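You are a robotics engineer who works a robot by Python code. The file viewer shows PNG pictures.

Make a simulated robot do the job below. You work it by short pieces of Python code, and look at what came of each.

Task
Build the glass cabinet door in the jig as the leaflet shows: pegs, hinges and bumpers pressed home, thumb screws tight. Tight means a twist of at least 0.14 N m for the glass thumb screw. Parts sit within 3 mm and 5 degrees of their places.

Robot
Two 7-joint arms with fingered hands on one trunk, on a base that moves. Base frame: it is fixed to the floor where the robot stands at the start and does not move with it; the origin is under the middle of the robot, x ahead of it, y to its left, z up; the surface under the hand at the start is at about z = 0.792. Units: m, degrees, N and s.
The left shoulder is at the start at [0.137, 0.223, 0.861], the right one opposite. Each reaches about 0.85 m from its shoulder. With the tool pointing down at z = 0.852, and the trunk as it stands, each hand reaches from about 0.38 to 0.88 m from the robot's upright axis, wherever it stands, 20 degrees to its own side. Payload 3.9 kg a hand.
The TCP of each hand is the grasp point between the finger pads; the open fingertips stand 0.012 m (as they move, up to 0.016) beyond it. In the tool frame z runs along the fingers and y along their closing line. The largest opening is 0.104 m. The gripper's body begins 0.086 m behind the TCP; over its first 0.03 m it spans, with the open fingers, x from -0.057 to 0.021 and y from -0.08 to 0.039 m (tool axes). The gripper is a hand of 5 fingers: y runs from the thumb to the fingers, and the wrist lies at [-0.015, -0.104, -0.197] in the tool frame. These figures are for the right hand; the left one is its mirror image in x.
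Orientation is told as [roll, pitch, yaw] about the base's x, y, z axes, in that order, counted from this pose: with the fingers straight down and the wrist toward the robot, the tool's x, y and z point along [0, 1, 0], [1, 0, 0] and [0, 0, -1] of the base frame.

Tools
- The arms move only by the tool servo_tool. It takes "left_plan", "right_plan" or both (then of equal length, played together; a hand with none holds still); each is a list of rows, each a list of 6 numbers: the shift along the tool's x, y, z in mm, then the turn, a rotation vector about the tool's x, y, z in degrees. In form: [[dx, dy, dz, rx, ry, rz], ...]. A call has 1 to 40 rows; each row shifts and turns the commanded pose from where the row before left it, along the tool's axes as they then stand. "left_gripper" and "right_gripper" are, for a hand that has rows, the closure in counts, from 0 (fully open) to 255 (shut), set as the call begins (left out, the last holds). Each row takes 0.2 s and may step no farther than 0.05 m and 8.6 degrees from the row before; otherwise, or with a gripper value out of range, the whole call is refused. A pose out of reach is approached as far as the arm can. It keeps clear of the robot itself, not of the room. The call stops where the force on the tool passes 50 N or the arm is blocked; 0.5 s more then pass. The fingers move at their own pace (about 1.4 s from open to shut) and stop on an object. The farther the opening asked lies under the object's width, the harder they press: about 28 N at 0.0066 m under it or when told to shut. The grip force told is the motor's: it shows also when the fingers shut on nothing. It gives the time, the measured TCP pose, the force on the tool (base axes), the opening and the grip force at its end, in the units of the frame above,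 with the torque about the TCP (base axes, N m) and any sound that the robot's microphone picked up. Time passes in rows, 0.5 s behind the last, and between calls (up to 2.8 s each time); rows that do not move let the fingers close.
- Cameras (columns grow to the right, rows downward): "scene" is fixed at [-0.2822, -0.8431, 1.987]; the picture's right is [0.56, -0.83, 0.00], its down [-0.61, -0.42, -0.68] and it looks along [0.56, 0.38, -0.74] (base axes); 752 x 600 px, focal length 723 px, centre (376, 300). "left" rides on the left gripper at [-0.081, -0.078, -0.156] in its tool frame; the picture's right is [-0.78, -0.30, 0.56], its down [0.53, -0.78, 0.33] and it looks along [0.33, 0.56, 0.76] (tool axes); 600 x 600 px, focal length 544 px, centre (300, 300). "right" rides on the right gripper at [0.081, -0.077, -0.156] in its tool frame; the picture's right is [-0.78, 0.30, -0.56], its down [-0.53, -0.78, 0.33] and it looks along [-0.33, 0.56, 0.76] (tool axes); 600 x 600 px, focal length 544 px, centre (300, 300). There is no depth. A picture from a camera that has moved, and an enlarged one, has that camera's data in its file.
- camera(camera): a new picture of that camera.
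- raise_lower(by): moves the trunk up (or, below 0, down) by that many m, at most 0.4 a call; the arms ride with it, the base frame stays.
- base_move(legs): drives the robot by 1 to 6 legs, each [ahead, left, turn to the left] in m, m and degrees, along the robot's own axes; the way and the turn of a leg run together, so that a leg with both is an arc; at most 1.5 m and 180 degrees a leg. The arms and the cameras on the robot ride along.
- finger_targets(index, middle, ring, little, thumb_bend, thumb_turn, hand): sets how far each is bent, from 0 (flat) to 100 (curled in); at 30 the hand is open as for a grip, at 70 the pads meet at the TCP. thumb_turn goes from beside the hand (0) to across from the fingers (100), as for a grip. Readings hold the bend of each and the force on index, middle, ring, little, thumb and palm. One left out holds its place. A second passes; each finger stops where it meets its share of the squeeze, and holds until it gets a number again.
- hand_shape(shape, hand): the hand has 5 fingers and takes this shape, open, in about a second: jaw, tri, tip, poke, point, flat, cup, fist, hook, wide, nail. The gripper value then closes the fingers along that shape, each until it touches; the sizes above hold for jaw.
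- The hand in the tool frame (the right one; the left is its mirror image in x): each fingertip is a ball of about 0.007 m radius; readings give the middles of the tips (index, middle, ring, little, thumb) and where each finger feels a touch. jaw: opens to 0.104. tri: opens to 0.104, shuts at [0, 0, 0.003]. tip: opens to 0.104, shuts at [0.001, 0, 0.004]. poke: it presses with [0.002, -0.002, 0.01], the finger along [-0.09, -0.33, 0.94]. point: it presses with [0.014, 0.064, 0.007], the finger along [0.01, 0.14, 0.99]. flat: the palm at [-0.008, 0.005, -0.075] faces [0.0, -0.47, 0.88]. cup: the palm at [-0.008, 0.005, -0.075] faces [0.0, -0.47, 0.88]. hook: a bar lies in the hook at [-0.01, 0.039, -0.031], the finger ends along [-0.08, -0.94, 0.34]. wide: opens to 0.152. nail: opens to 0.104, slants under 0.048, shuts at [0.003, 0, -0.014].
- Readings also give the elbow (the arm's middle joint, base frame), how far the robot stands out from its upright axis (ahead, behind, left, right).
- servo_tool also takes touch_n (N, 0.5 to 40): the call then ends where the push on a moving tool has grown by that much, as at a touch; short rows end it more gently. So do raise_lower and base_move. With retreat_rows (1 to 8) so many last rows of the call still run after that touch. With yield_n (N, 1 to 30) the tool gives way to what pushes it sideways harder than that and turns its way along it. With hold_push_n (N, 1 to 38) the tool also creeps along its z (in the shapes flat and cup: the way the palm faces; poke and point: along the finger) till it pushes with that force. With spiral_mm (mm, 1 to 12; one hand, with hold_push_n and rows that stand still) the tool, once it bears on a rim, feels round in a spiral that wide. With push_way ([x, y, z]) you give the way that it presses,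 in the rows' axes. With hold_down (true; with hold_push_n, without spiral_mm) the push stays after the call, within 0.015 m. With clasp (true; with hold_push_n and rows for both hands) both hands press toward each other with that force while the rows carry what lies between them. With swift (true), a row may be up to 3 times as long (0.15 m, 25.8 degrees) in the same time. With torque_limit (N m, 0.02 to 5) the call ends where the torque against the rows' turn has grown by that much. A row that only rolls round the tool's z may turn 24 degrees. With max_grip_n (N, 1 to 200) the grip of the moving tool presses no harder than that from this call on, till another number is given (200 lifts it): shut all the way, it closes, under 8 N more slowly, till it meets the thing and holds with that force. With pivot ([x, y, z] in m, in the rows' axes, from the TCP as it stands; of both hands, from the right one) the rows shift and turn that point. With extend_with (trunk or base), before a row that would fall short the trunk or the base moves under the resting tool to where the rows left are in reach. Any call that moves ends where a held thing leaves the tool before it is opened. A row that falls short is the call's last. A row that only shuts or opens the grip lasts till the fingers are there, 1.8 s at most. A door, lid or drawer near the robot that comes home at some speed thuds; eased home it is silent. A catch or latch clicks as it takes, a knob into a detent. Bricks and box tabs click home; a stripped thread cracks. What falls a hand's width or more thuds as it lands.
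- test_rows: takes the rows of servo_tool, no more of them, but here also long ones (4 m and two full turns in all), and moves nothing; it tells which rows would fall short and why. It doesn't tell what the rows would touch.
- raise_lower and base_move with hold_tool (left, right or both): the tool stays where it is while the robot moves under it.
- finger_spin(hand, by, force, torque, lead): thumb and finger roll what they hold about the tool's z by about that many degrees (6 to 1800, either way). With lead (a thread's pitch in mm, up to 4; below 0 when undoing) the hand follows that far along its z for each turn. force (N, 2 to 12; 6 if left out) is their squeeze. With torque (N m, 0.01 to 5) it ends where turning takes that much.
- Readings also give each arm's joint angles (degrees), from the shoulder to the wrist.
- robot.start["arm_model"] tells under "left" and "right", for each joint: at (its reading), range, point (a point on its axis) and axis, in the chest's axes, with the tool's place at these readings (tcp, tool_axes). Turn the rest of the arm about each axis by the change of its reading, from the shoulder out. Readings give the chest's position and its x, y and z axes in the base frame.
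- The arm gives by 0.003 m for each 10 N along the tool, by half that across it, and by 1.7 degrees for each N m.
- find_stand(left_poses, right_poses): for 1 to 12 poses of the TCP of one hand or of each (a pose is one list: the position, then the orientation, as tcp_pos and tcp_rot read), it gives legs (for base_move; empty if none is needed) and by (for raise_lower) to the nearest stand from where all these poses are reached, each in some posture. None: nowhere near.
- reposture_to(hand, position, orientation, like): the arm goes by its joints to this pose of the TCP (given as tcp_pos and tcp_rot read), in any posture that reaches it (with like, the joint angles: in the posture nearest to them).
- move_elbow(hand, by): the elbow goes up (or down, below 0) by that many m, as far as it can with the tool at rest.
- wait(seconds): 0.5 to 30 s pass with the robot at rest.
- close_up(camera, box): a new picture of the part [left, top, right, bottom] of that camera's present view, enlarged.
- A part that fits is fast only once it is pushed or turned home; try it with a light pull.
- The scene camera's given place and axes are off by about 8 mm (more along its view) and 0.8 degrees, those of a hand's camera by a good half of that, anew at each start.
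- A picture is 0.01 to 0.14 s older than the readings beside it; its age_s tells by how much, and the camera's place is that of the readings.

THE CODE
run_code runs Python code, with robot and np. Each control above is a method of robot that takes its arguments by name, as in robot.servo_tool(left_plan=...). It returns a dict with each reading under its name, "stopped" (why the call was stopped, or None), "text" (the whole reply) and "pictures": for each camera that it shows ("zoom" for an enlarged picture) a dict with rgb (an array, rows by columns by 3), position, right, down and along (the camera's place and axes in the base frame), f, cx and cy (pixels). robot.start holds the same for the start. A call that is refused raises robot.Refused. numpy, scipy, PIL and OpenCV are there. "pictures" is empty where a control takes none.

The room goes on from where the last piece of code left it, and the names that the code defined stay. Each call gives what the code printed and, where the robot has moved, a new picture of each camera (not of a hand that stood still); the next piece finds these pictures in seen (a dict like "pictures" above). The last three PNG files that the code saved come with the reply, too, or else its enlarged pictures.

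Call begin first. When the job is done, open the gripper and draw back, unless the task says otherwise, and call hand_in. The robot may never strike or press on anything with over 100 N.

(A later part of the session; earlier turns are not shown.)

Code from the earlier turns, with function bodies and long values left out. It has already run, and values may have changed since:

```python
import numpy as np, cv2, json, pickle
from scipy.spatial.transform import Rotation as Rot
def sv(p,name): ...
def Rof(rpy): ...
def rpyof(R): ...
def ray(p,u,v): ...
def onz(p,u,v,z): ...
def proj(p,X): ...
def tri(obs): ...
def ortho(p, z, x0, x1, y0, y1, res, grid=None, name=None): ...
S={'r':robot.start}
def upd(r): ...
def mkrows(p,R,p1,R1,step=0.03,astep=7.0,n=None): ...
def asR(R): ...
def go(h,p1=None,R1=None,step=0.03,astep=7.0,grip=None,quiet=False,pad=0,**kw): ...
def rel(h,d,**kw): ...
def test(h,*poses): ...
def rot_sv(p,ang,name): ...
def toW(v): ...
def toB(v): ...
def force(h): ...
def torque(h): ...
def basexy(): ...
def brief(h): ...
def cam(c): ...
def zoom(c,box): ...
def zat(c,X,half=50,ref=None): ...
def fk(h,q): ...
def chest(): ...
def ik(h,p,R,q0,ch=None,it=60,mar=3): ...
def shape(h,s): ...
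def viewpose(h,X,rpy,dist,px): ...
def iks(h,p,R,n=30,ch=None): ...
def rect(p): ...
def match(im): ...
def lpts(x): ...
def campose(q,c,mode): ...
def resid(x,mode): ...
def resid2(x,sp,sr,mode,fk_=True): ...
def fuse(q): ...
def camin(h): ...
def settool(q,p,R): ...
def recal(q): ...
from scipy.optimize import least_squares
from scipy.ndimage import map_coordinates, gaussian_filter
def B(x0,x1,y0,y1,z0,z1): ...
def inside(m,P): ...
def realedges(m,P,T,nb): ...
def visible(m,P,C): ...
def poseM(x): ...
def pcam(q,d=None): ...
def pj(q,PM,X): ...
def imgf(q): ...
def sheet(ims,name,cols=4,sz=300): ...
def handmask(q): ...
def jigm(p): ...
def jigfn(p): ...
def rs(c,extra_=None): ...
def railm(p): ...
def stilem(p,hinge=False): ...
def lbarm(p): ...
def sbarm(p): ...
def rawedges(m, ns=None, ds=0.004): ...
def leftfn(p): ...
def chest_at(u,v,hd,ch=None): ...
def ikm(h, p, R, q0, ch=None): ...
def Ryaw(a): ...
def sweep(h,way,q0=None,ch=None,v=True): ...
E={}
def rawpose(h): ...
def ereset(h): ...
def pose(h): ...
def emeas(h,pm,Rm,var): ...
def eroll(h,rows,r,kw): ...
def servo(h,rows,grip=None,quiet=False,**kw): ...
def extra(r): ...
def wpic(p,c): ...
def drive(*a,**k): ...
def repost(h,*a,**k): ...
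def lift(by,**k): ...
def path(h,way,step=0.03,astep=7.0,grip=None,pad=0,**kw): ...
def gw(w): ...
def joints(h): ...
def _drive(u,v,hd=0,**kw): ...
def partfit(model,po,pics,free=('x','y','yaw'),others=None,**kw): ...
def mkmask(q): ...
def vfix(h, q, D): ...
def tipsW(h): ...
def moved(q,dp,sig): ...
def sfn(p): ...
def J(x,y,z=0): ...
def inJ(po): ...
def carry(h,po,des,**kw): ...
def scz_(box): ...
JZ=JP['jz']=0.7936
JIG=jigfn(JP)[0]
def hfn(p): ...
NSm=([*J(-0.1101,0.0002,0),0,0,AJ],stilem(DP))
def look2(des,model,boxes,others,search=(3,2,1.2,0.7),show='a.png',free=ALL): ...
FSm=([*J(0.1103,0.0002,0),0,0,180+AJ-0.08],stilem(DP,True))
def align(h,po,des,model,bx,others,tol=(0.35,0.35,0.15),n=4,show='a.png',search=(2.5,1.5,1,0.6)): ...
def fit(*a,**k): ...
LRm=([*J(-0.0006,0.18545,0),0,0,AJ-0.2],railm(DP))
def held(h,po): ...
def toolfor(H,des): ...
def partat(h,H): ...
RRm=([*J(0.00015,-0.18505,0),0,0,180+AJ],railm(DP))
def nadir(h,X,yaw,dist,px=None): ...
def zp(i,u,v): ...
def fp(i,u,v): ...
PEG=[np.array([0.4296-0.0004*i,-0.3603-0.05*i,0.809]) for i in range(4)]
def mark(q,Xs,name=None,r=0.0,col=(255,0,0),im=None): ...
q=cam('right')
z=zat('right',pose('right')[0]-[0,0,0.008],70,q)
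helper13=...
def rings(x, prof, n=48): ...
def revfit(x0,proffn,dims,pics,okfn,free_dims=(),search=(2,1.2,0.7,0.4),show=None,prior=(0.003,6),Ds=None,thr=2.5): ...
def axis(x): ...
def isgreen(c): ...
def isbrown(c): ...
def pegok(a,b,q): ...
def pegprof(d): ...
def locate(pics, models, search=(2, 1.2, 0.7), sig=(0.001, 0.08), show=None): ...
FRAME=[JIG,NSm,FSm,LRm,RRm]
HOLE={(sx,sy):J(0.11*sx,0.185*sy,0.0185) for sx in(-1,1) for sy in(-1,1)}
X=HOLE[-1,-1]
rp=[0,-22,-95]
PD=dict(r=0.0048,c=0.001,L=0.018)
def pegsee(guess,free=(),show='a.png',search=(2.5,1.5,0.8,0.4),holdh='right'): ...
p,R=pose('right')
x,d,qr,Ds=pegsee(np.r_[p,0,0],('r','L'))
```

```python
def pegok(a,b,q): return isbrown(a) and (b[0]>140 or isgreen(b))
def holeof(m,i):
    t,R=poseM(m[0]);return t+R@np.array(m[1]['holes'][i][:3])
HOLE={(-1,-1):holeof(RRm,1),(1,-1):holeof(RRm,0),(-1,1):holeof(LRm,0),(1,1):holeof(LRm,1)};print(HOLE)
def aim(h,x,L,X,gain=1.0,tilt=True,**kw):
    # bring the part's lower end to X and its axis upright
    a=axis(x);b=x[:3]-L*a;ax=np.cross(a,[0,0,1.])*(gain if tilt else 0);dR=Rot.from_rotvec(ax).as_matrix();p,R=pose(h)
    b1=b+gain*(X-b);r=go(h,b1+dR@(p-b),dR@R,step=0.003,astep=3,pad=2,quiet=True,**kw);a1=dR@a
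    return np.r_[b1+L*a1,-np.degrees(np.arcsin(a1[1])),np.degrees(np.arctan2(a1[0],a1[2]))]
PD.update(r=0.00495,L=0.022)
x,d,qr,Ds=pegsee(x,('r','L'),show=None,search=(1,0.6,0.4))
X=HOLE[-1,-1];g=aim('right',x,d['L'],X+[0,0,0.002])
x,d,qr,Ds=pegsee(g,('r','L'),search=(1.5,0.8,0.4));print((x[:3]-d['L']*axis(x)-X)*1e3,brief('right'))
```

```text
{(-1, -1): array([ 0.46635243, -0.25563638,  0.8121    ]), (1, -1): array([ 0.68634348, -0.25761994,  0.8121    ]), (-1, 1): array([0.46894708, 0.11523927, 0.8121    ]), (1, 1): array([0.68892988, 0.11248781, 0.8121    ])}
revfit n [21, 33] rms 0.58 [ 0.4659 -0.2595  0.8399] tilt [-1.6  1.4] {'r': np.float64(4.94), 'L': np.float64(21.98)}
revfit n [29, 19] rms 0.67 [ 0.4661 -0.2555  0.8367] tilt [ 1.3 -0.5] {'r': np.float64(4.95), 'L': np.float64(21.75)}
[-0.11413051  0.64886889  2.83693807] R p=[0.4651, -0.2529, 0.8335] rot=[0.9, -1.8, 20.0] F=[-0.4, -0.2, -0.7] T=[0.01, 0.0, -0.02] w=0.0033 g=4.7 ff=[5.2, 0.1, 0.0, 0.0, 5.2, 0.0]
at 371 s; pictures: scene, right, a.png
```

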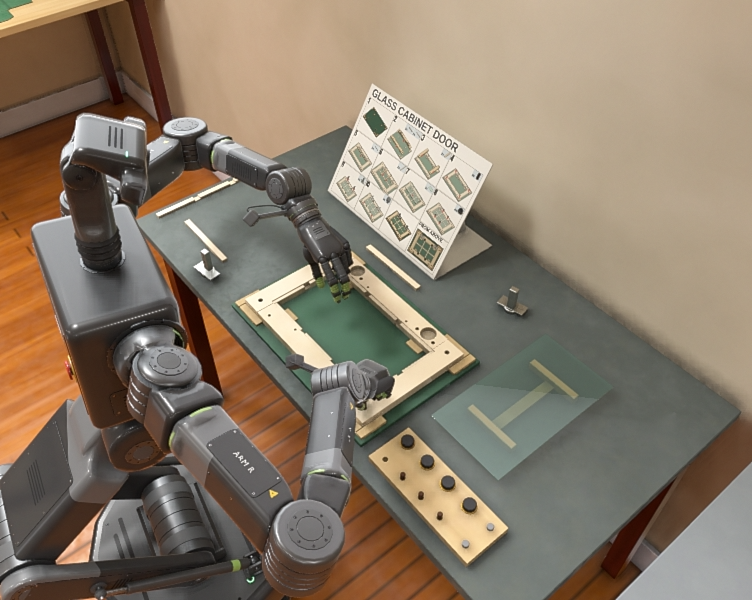

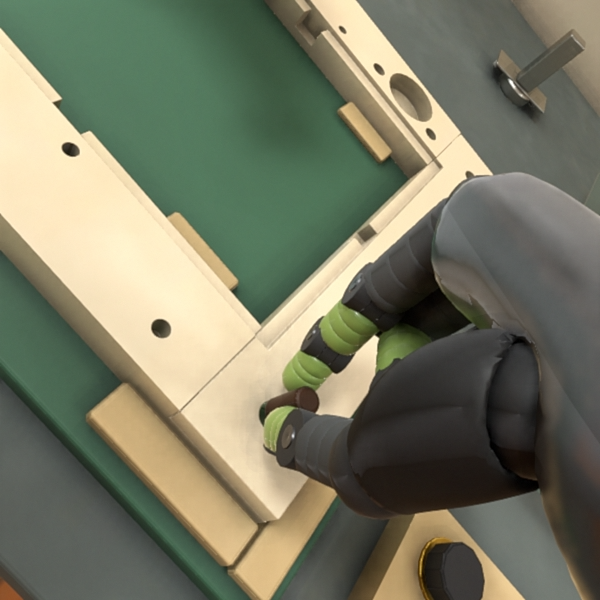

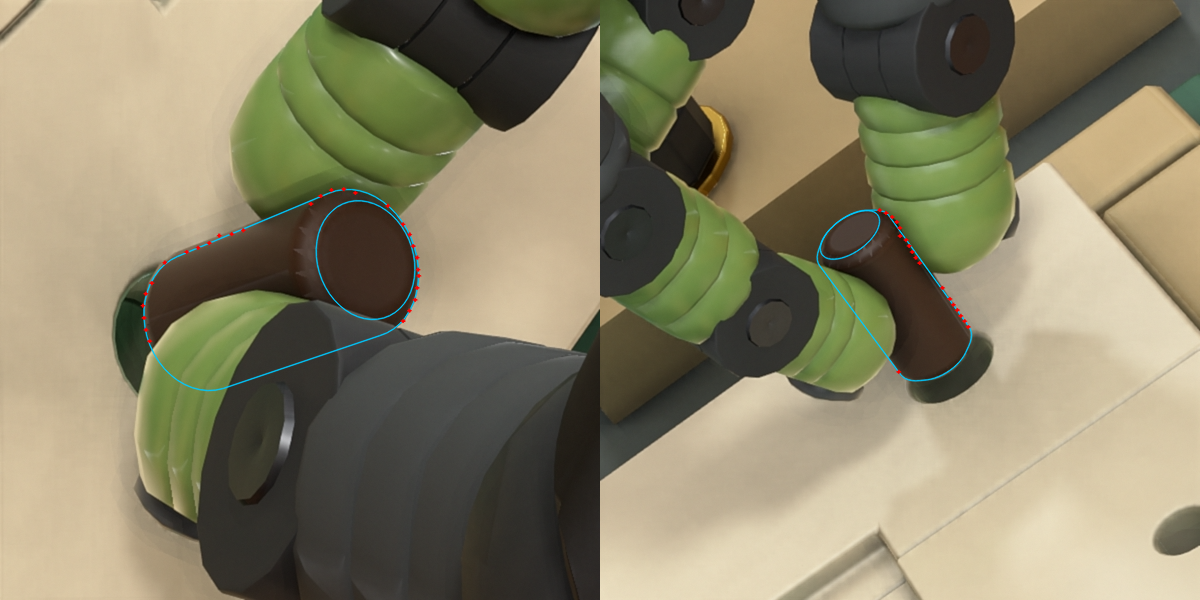

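```python
rel('right',[0.0001,-0.0005,0],quiet=True)
z0=pose('right')[0][2]
rel('right',[0,0,-0.0085],step=0.001,touch_n=3,pad=2);print(z0-pose('right')[0][2],S['right_fingertips'])
qr=cam('right');ql=cam('left');sheet([zat('right',X+[0,0,0.006],60,qr),zat('left',X+[0,0,0.006],50,ql)],'a.png',2,600)
```

```text
R p=[0.4658, -0.2526, 0.8309] rot=[0.9, -1.6, 20.0] F=[-0.5, -0.3, 0.5] T=[0.02, -0.01, 0.0] w=0.0022 g=6.9 ff=[7.7, 0.0, 0.0, 0.0, 8.0, 0.1] STOP:stopped in row 7 (right hand): the force on the tool changed by as much as was asked; the commanded pose now lies on the row's line, as far along as the tool got stopped in row 7 (right hand): the force on the tool changed by as much as was asked; the commanded pose now lies on the row's line, as far along as the tool got
0.0030664618590383608 [[0.0017, 0.0084, 0.0055], [-0.008, -0.0018, -0.0575], [-0.0245, -0.0042, -0.0651], [-0.0369, -0.0061, -0.0697], [-0.0003, -0.01, 0.0033]]
at 373 s; pictures: scene, right, a.png
```

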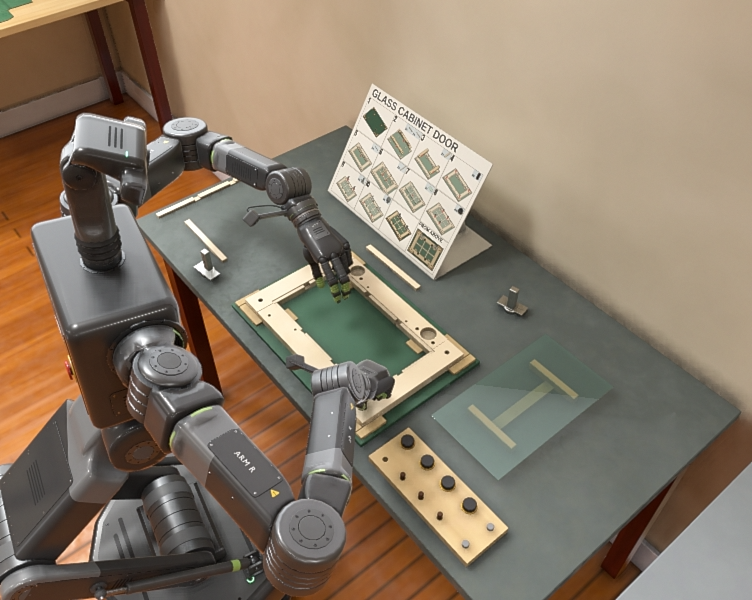

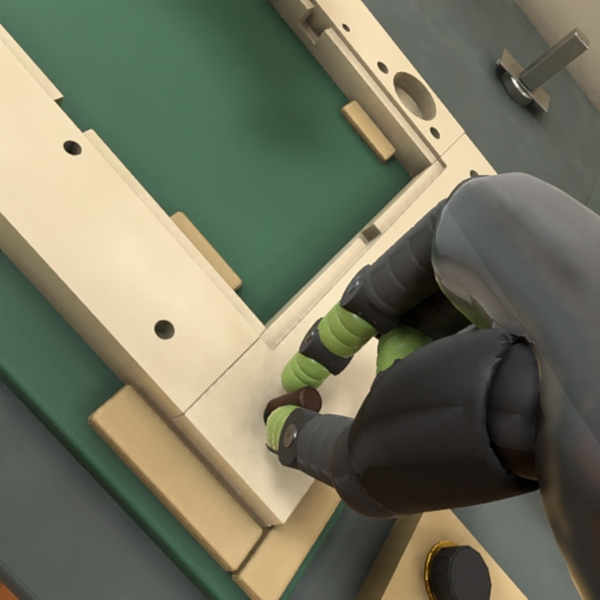

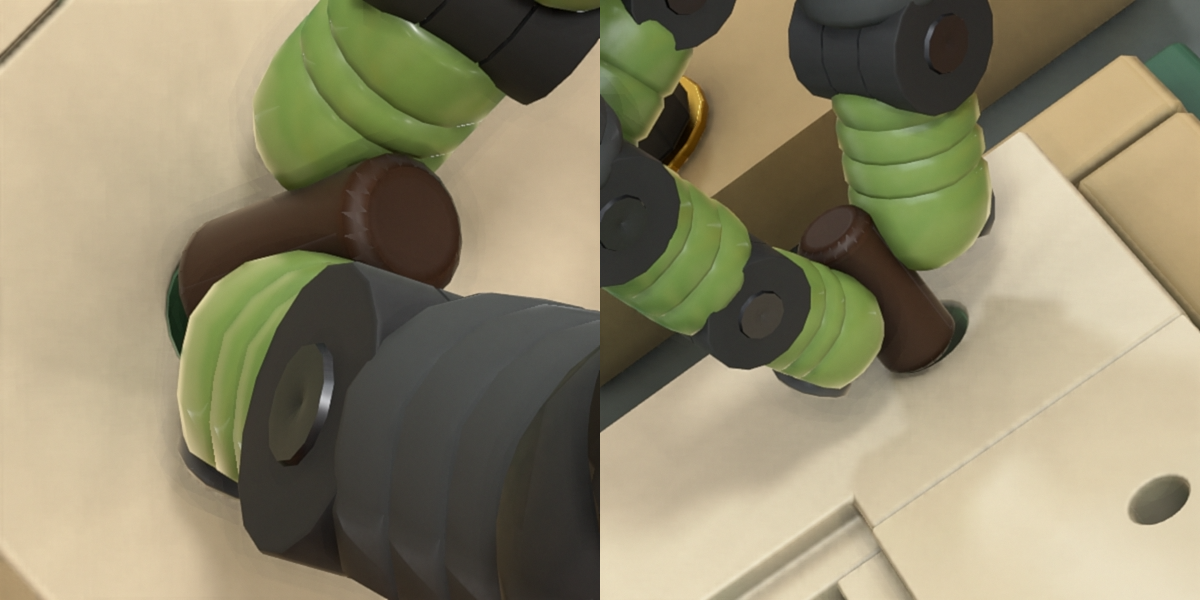

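```python
def framefit(pics,sig=(0.001,0.1),show=None,search=(1.5,1,0.6),which=(1,2,3,4)):
    P={}
    for i in which:
        P.update({'x%d'%i:FRAME[i][0][0],'y%d'%i:FRAME[i][0][1],'a_%d'%i:FRAME[i][0][5]})
    def fn(p): return [([p['x%d'%i],p['y%d'%i],JZ,0,0,p['a_%d'%i]],m[1]) if i in which else m for i,m in enumerate(FRAME)]
    P=fit(fn,P,list(P),pics,search=search,sig=sig,show=show,prior={k:(0.0007 if k[0]!='a' else 0.2) for k in P})
    out=fn(P)
    for i in which: print(i,inJ(out[i][0]),'was',inJ(FRAME[i][0]))
    return out
F2=framefit([qr,ql,zoom('right',[50,230,350,530]),zoom('left',[380,180,560,360])])
x,d,qr,Ds=pegsee(x-[0,0,0.0028,0,0],(),search=(2,1.5,0.8,0.4));print((x[:3]-d['L']*axis(x)-X)*1e3)
```

```text
1 [-110.44    0.15    0.      0.      0.      0.02] was [-110.1    0.2    0.     0.     0.     0. ]
2 [110.29   0.23   0.     0.     0.   179.93] was [110.3    0.2    0.     0.     0.   179.92]
3 [ -0.6  185.45   0.     0.     0.    -0.2 ] was [ -0.6  185.45   0.     0.     0.    -0.2 ]
4 [  -0.26 -184.13    0.      0.      0.    179.84] was [   0.15 -185.05    0.      0.      0.   -180.  ]
revfit n [34, 14] rms 0.73 [ 0.4679 -0.2552  0.8337] tilt [2.5 1.3] {}
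[ 1.07863011  1.42380893 -0.35467192]
at 373 s; pictures: a.png
```

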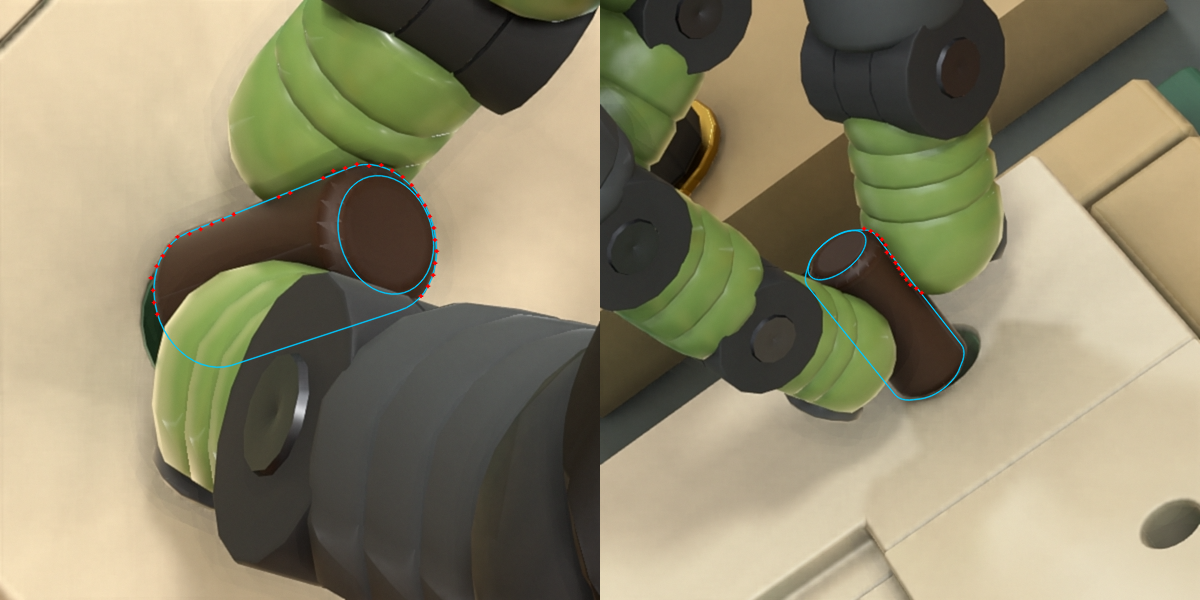

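```python
def pegok(a,b,q): return isbrown(a) and not isbrown(b) and (b[0]>90 or isgreen(b))
FRAME[1]=F2[1];FRAME[4]=F2[4];X=holeof(FRAME[4],1);print(X)
rel('right',[0,0,0.0015],pad=1,quiet=True)
g=x+[0,0,0.0012,0,0]
for i in range(3):
    x,d,qr,Ds=pegsee(g,(),search=(1.5,0.8,0.4));er=(x[:3]-0.022*axis(x)-X)*1e3;print(er)
    if np.hypot(*er[:2])<0.35:break
    g=aim('right',x,0.022,X+[0,0,0.001],gain=0.8,tilt=False)
print(brief('right'))
```

```text
[ 0.46595518 -0.25439709  0.8121    ]
revfit n [10, 28] rms 0.90 [ 0.4671 -0.2546  0.8352] tilt [3.3 3.9] {}
[-0.3526701   1.08936486  1.21134516]
revfit n [32, 22] rms 0.81 [ 0.4676 -0.2546  0.8347] tilt [-1.3  3.5] {}
[ 0.32509222 -0.69085524  0.6046175 ]
revfit n [29, 20] rms 0.78 [ 0.4679 -0.254   0.8346] tilt [-1.5  3.1] {}
[ 0.81679339 -0.1550785   0.54191225]
R p=[0.4653, -0.2522, 0.8328] rot=[0.9, -1.6, 20.0] F=[0.3, 0.2, -0.5] T=[0.0, 0.02, -0.02] w=0.0000 g=4.7 ff=[5.0, 0.0, 0.0, 0.1, 5.1, 0.0]
at 376 s; pictures: scene, a.png
```

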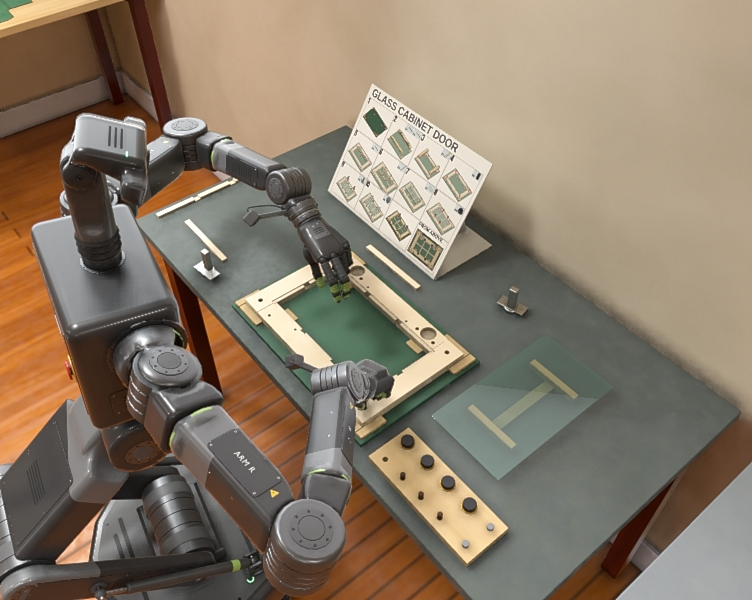

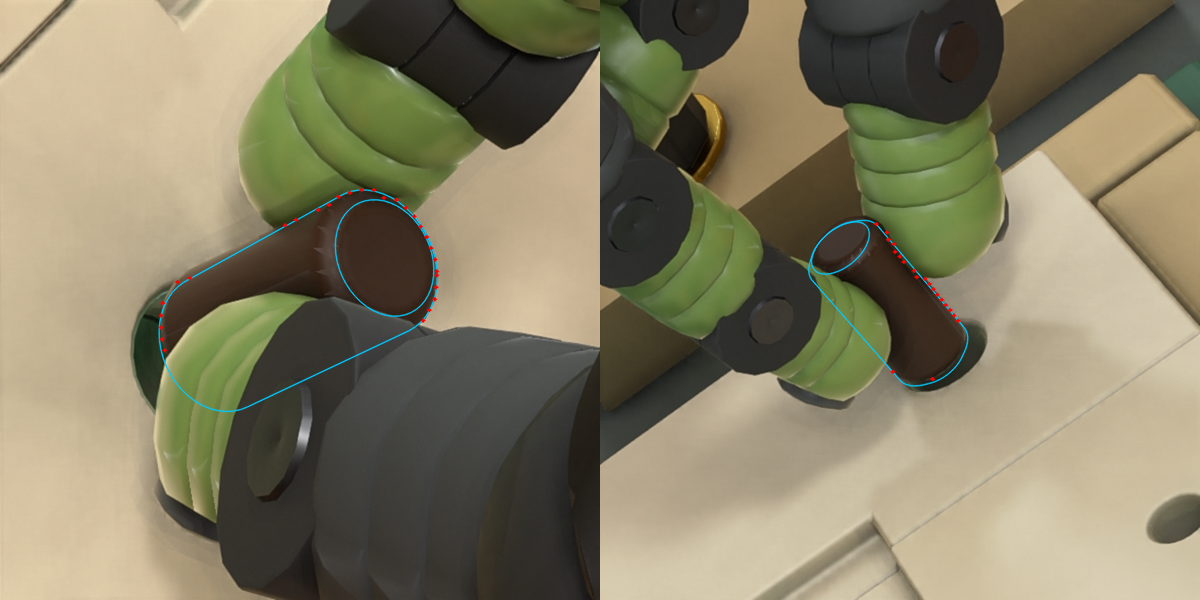

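```python
rel('right',[-0.0009,0.0001,0],pad=1,quiet=True)
for i in range(4):
    rel('right',[0,0,-0.0013],pad=2)
    if force('right')[2]>3:break
qr=cam('right');ql=cam('left');sheet([zat('right',X+[0,0,0.006],60,qr),zat('left',X+[0,0,0.006],50,ql)],'a.png',2,600)
```

```text
R p=[0.4646, -0.2525, 0.8314] rot=[0.9, -1.6, 20.0] F=[-0.3, -0.2, 0.3] T=[-0.01, -0.0, 0.02] w=0.0000 g=3.9 ff=[4.8, 0.1, 0.0, 0.0, 5.1, 0.0]  
R p=[0.4646, -0.2525, 0.8301] rot=[0.9, -1.6, 20.0] F=[0.2, -0.9, 1.6] T=[-0.02, 0.03, 0.0] w=0.0000 g=4.2 ff=[4.9, 0.0, 0.1, 0.1, 5.1, 0.0]  
R p=[0.4644, -0.2526, 0.8291] rot=[0.9, -1.6, 20.0] F=[0.1, 0.2, 1.4] T=[-0.01, -0.01, 0.0] w=0.0001 g=4.3 ff=[5.0, 0.1, 0.0, 0.1, 5.0, 0.0]  
R p=[0.4644, -0.2527, 0.8279] rot=[0.9, -1.6, 20.0] F=[0.6, -0.0, 0.6] T=[-0.01, -0.03, 0.0] w=0.0015 g=4.3 ff=[6.7, 0.0, 0.1, 0.0, 6.6, 0.1]
at 380 s; pictures: scene, right, a.png
```

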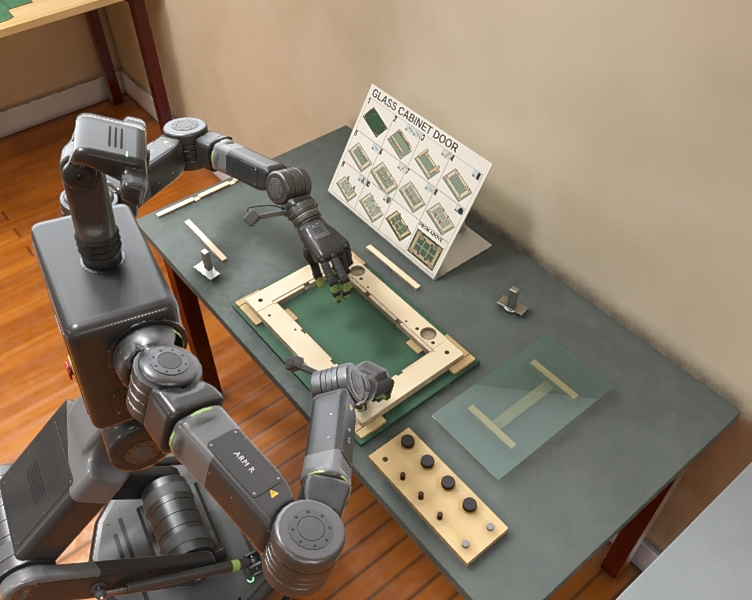

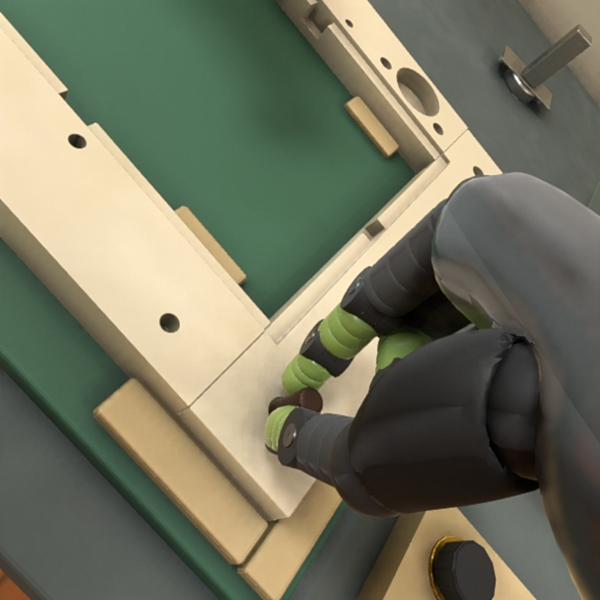

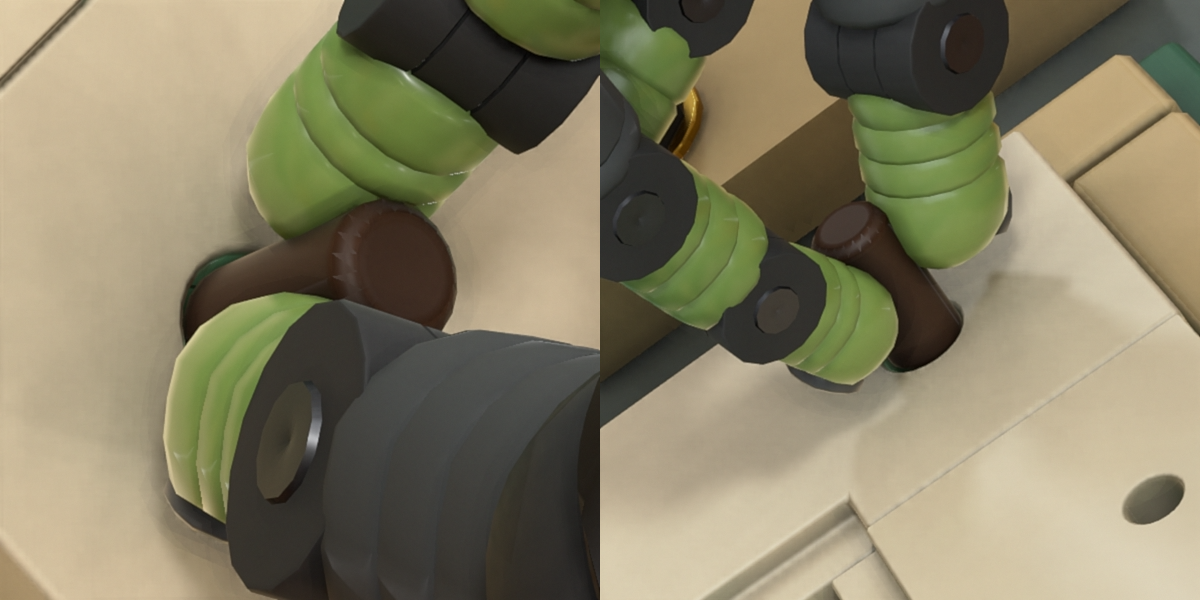

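```python
ims=[]
for d in([0.0005,0.0005,0],[0.0004,0.0004,0]):
    rel('right',d,pad=2);print(S['right_fingertips'][0],S['right_fingertips'][4])
    qr=cam('right');ql=cam('left');ims+=[zat('right',X+[0,0,0.006],50,qr),zat('left',X+[0,0,0.006],50,ql)]
sheet(ims,'a.png',2,600)
```

```text
R p=[0.4648, -0.2522, 0.8278] rot=[0.9, -1.6, 20.0] F=[0.2, -0.8, 0.1] T=[0.02, -0.01, 0.02] w=0.0021 g=4.2 ff=[5.0, 0.0, 0.0, 0.0, 5.3, 0.0]  
[0.0019, 0.009, 0.004] [0.0007, -0.0099, 0.0034]
R p=[0.4652, -0.2518, 0.8278] rot=[0.9, -1.6, 20.0] F=[-0.0, -0.9, -0.3] T=[-0.02, -0.01, -0.01] w=0.0021 g=4.0 ff=[4.9, 0.0, 0.0, 0.0, 5.4, 0.0]  
[0.0019, 0.009, 0.004] [0.0007, -0.0099, 0.0034]
at 382 s; pictures: scene, a.png
```

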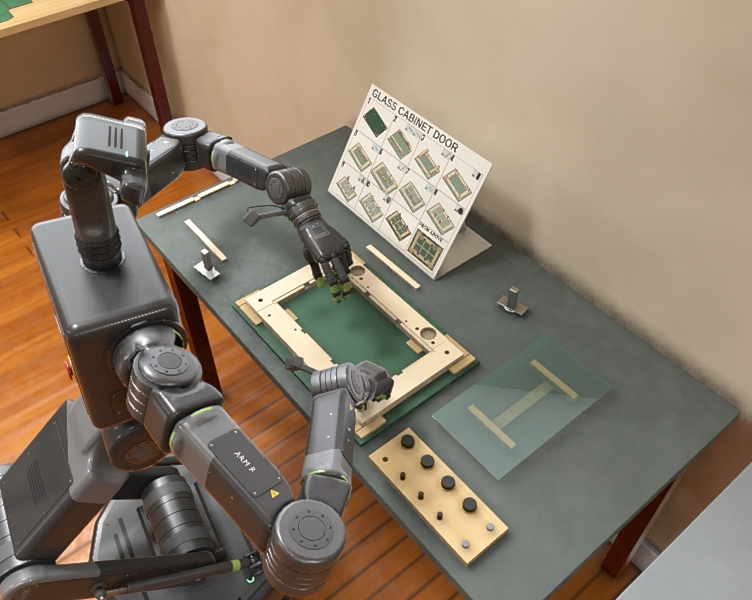

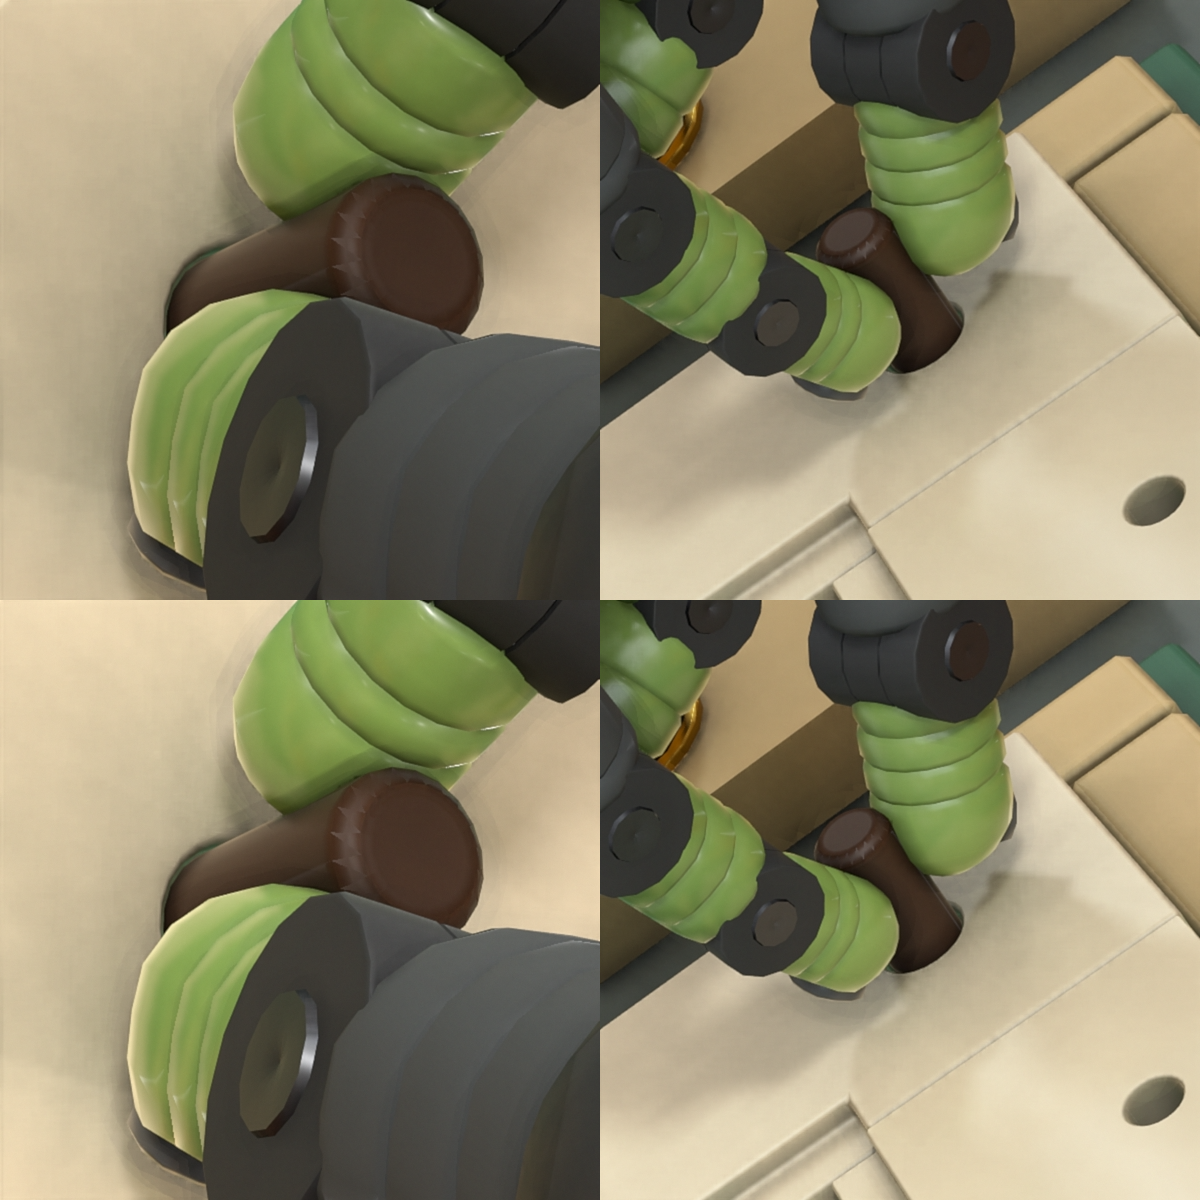

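```python
rel('right',[0,0,-0.0015],pad=2);rel('right',[0,0,-0.0012],pad=2)
ql=cam('left');i1=zat('left',X+[0,0,0.006],50,ql)
servo('right',[[0]*6]*3,gw(0.024))
rel('right',[0,0,0.03],step=0.01,pad=1)
qr=cam('right');ql=cam('left');sheet([i1,zat('right',X+[0,0,0.006],50,qr),zat('left',X+[0,0,0.006],50,ql)],'a.png',3,520)
```

```text
R p=[0.4653, -0.2518, 0.8264] rot=[0.9, -1.6, 20.0] F=[0.6, -0.8, 0.5] T=[-0.04, -0.01, -0.03] w=0.0022 g=4.7 ff=[4.7, 0.0, 0.0, 0.0, 5.5, 0.0]  
R p=[0.4653, -0.2517, 0.8253] rot=[0.9, -1.6, 20.0] F=[-1.2, -1.0, 1.2] T=[-0.01, -0.01, 0.02] w=0.0025 g=4.3 ff=[4.5, 0.0, 0.0, 0.1, 5.7, 0.0]  
R p=[0.4653, -0.2516, 0.8254] rot=[0.9, -1.6, 20.0] F=[-0.4, 0.1, -0.1] T=[-0.0, 0.01, 0.03] w=0.0229 g=0.0 ff=[0.0, 0.0, 0.0, 0.0, 0.0, 0.0]  
R p=[0.4653, -0.2517, 0.8553] rot=[0.9, -1.6, 20.0] F=[0.5, 0.2, -0.4] T=[0.02, 0.02, 0.02] w=0.0229 g=0.1 ff=[0.0, 0.0, 0.0, 0.0, 0.0, 0.0]
at 386 s; pictures: scene, right, a.png
```

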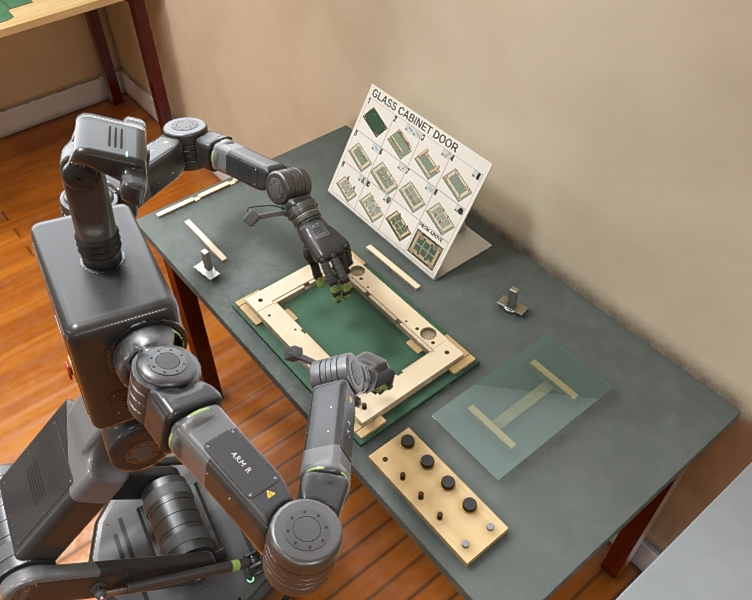

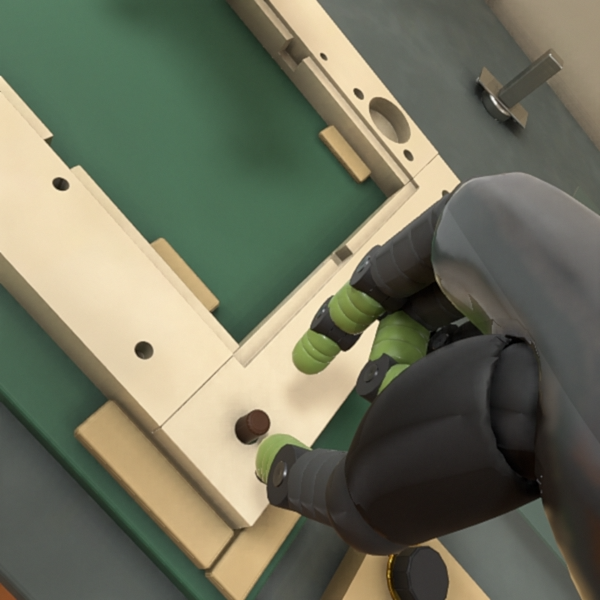

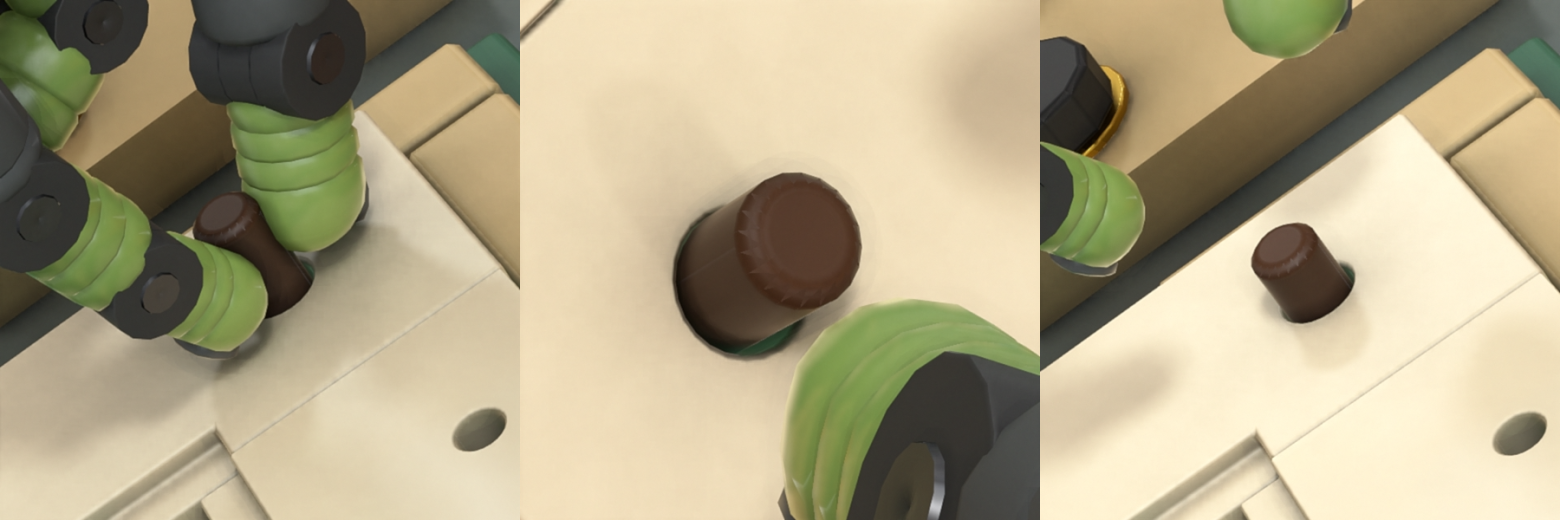

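```python
def pegfind(X0,show=None):
    q=cam('right');z=zat('right',X0-[0,0,0.004],55,q)
    pf=lambda d:[[(0.0037,0),(0.0049,0.0012),(0.0049,0.011)]]
    ok=lambda a,b,q:isbrown(a) and b[0]>130 and not isgreen(b)
    P=np.array(X0,float)
    # top and flanks only; height and tilt held
    x,d=revfit(np.r_[P,0,0],pf,{},[z],ok,search=(2.5,1.5,0.7),prior=(0.002,0.01),show=show)
    o=z['position'];dd=x[:3]-o;Xp=o+dd*(X0[2]-o[2])/dd[2]
    return Xp,q
rel('right',[0,0,0.02],quiet=True);shape('right','tri')
path('right',[(PEG[1]+[0,0,0.06],[0,0,20]),(PEG[1]+[0,0,0.025],[0,0,20])],grip=gw(0.026),pad=3);print(S['right_fingertips'])
Xp,q=pegfind(PEG[1],'a.png');print(Xp)
```

```text
R p=[0.4654, -0.2517, 0.8753] rot=[0.9, -1.6, 20.0] F=[0.4, -1.3, 0.2] T=[0.0, 0.0, 0.01] w=0.0950 g=0.0 ff=[0.0, 0.0, 0.0, 0.0, 0.0, 0.0] None 
R p=[0.428, -0.4112, 0.8325] rot=[0.2, -0.1, 20.1] F=[0.2, -0.5, 0.2] T=[0.0, 0.03, 0.02] w=0.0263 g=0.0 ff=[0.0, 0.1, 0.1, 0.1, 0.1, 0.1]  
[[0.009, 0.02, 0.0043], [-0.0088, 0.02, 0.0038], [-0.0246, -0.0072, -0.0548], [-0.0359, -0.0078, -0.0623], [0.0001, -0.021, 0.0028]]
revfit n [30] rms 0.62 [ 0.4281 -0.41    0.811 ] tilt [0. 0.] {}
[ 0.42922083 -0.41050443  0.809     ]
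at 390 s; pictures: scene, right, a.png
```

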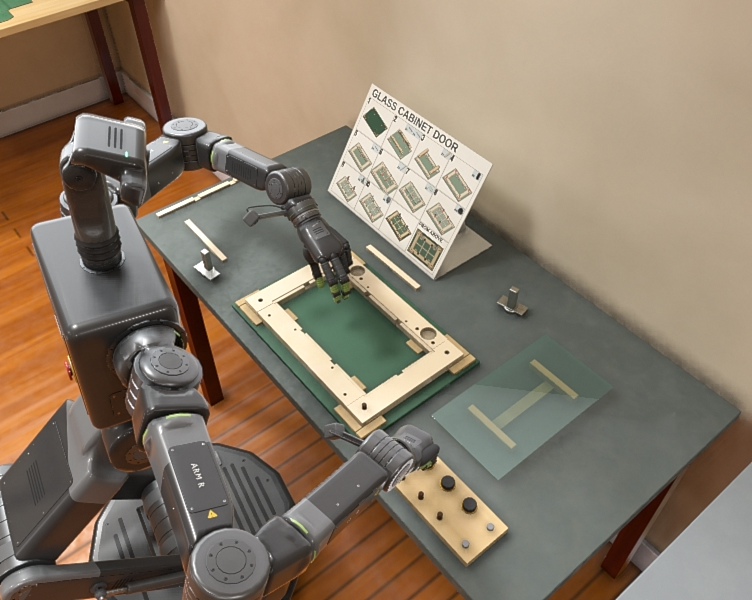

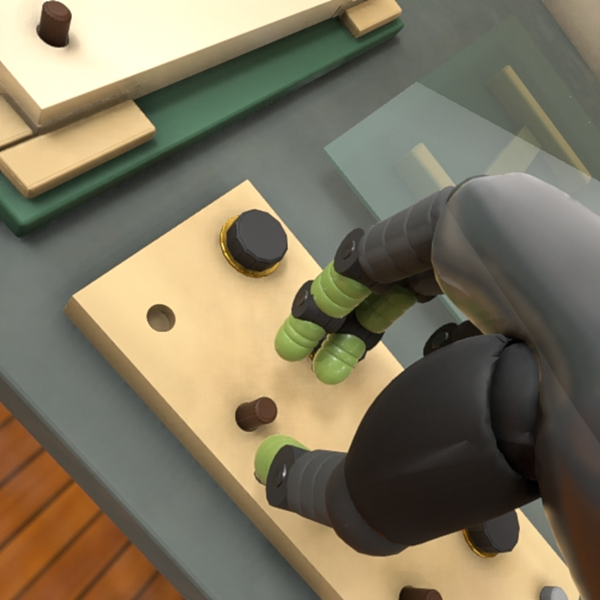

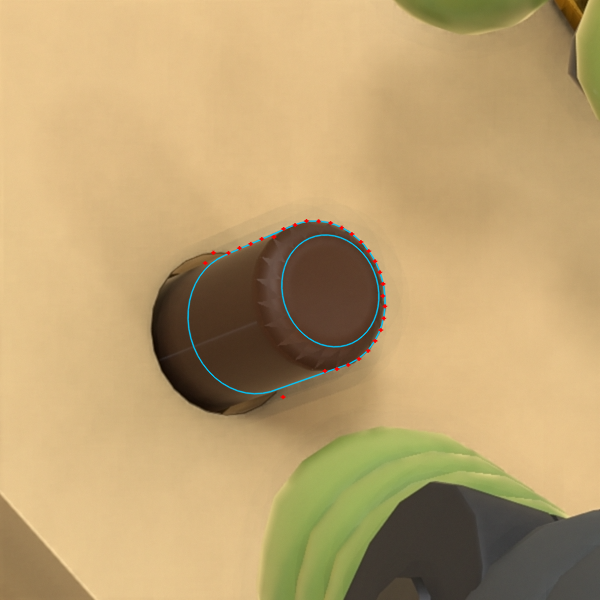

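```python
def pegpick(Xp,q):
    E['right']=[q['T'][0],q['T'][1],0.09];R=Ryaw(20)
    go('right',np.r_[Xp[:2],0.8098]-0.0012*R[:,1]-0.0007*R[:,0],R,step=0.006,touch_n=3,pad=1)
    servo('right',[[0]*6]*5,255,max_grip_n=9);print(S['right_fingertips'])
    rel('right',[0,0,0.016],step=0.004,quiet=True);rel('right',[0,0,0.015],pad=2);print(S['right_fingertips'])
pegpick(Xp,q)
q=cam('right');z=zat('right',pose('right')[0]-[0,0,0.008],70,q);sv(z,'a.png')
```

```text
R p=[0.4285, -0.4113, 0.8102] rot=[-0.1, -0.0, 20.0] F=[-0.5, 0.2, 0.2] T=[-0.02, -0.02, -0.02] w=0.0271 g=0.1 ff=[0.0, 0.0, 0.0, 0.0, 0.0, 0.0]  
R p=[0.4285, -0.4111, 0.8105] rot=[-0.2, 0.0, 20.0] F=[-0.3, 0.6, -0.4] T=[0.0, 0.0, -0.01] w=0.0009 g=6.4 ff=[2.7, 3.9, 0.0, 0.0, 4.8, 0.1]  
[[0.0096, 0.0031, 0.0043], [-0.0088, 0.0079, 0.0045], [-0.0259, -0.0063, -0.0629], [-0.0358, -0.0072, -0.0686], [0.0008, -0.009, 0.0031]]
R p=[0.429, -0.4114, 0.8417] rot=[-0.2, 0.0, 20.0] F=[0.0, -0.5, -0.9] T=[0.04, 0.0, -0.01] w=0.0001 g=9.6 ff=[3.3, 6.8, 0.0, 0.1, 7.3, 0.0]  
[[0.0091, 0.0032, 0.0046], [-0.0088, 0.0076, 0.0042], [-0.0244, -0.0055, -0.0651], [-0.037, -0.0063, -0.0708], [0.0002, -0.0088, 0.0029]]
at 396 s; pictures: scene, right, a.png
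```

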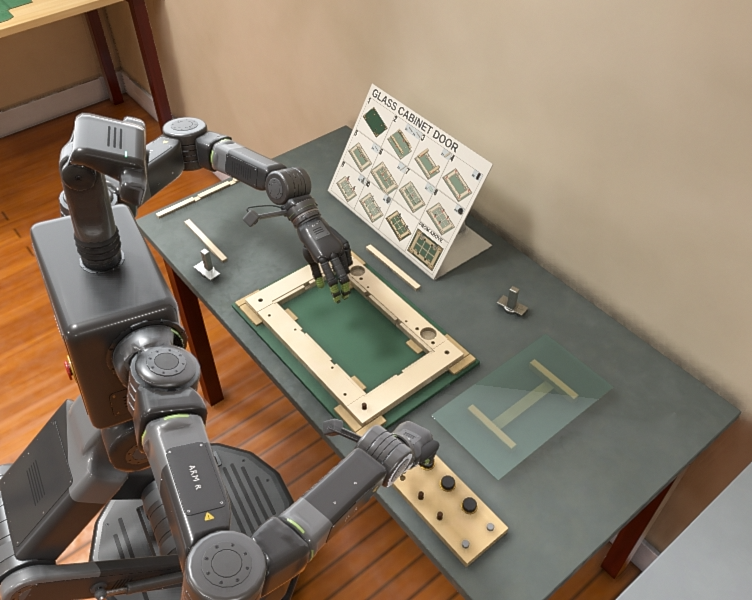

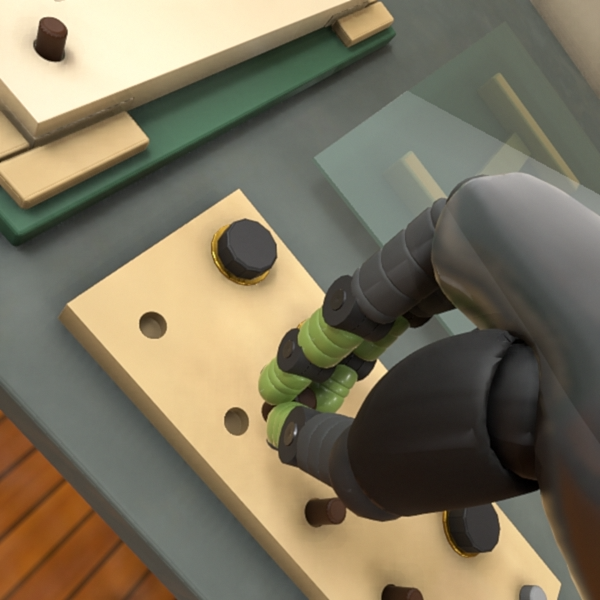

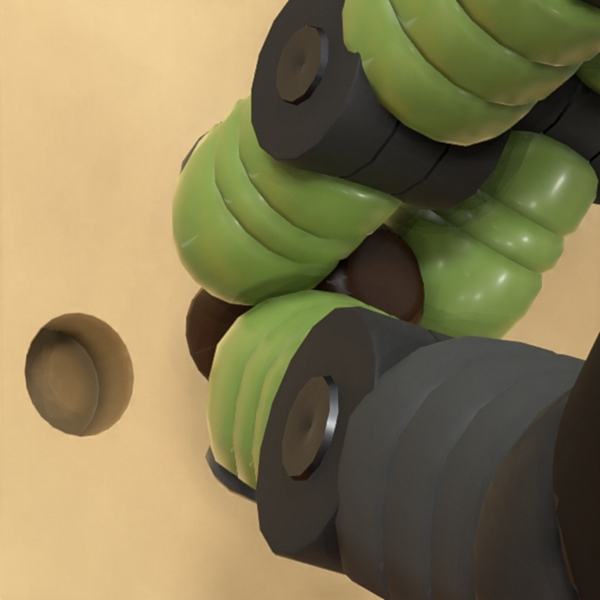

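```python
X=holeof(FRAME[4],0);R=Ryaw(20);off=R@[-0.0009,0.0013,0]
rp=[0,-22,-80];p=viewpose('left',X,rp,0.42,(450,250));print(p)
go('left',p,rp,quiet=True)
path('right',[([0.45,-0.40,0.865],None),(X-off+[0,0,0.05],R),(X-off+[0,0,0.024],R)],pad=2)
p,R=pose('right')
x,d,qr,Ds=pegsee(np.r_[p+off+[0,0,0.001],0,0],(),search=(2.5,1.5,0.8,0.4));print((x[:3]-0.022*axis(x)-X)*1e3,np.round(Ds[0],4))
```

```text
[ 0.70695177 -0.04721478  0.93939458]
R p=[0.6852, -0.2569, 0.8365] rot=[-0.2, 0.0, 20.0] F=[0.4, 0.4, -0.1] T=[0.0, 0.0, -0.02] w=0.0001 g=9.1 ff=[3.1, 7.6, 0.0, 0.0, 8.0, 0.0]  
revfit n [21, 6] rms 0.65 [ 0.686  -0.2561  0.837 ] tilt [-0.   0.7] {}
[-0.16696108  0.88650922  2.85404046] [-0.0002  0.001  -0.0006 -0.001   0.0005  0.0011]
at 401 s; pictures: scene, right, left, a.png
```

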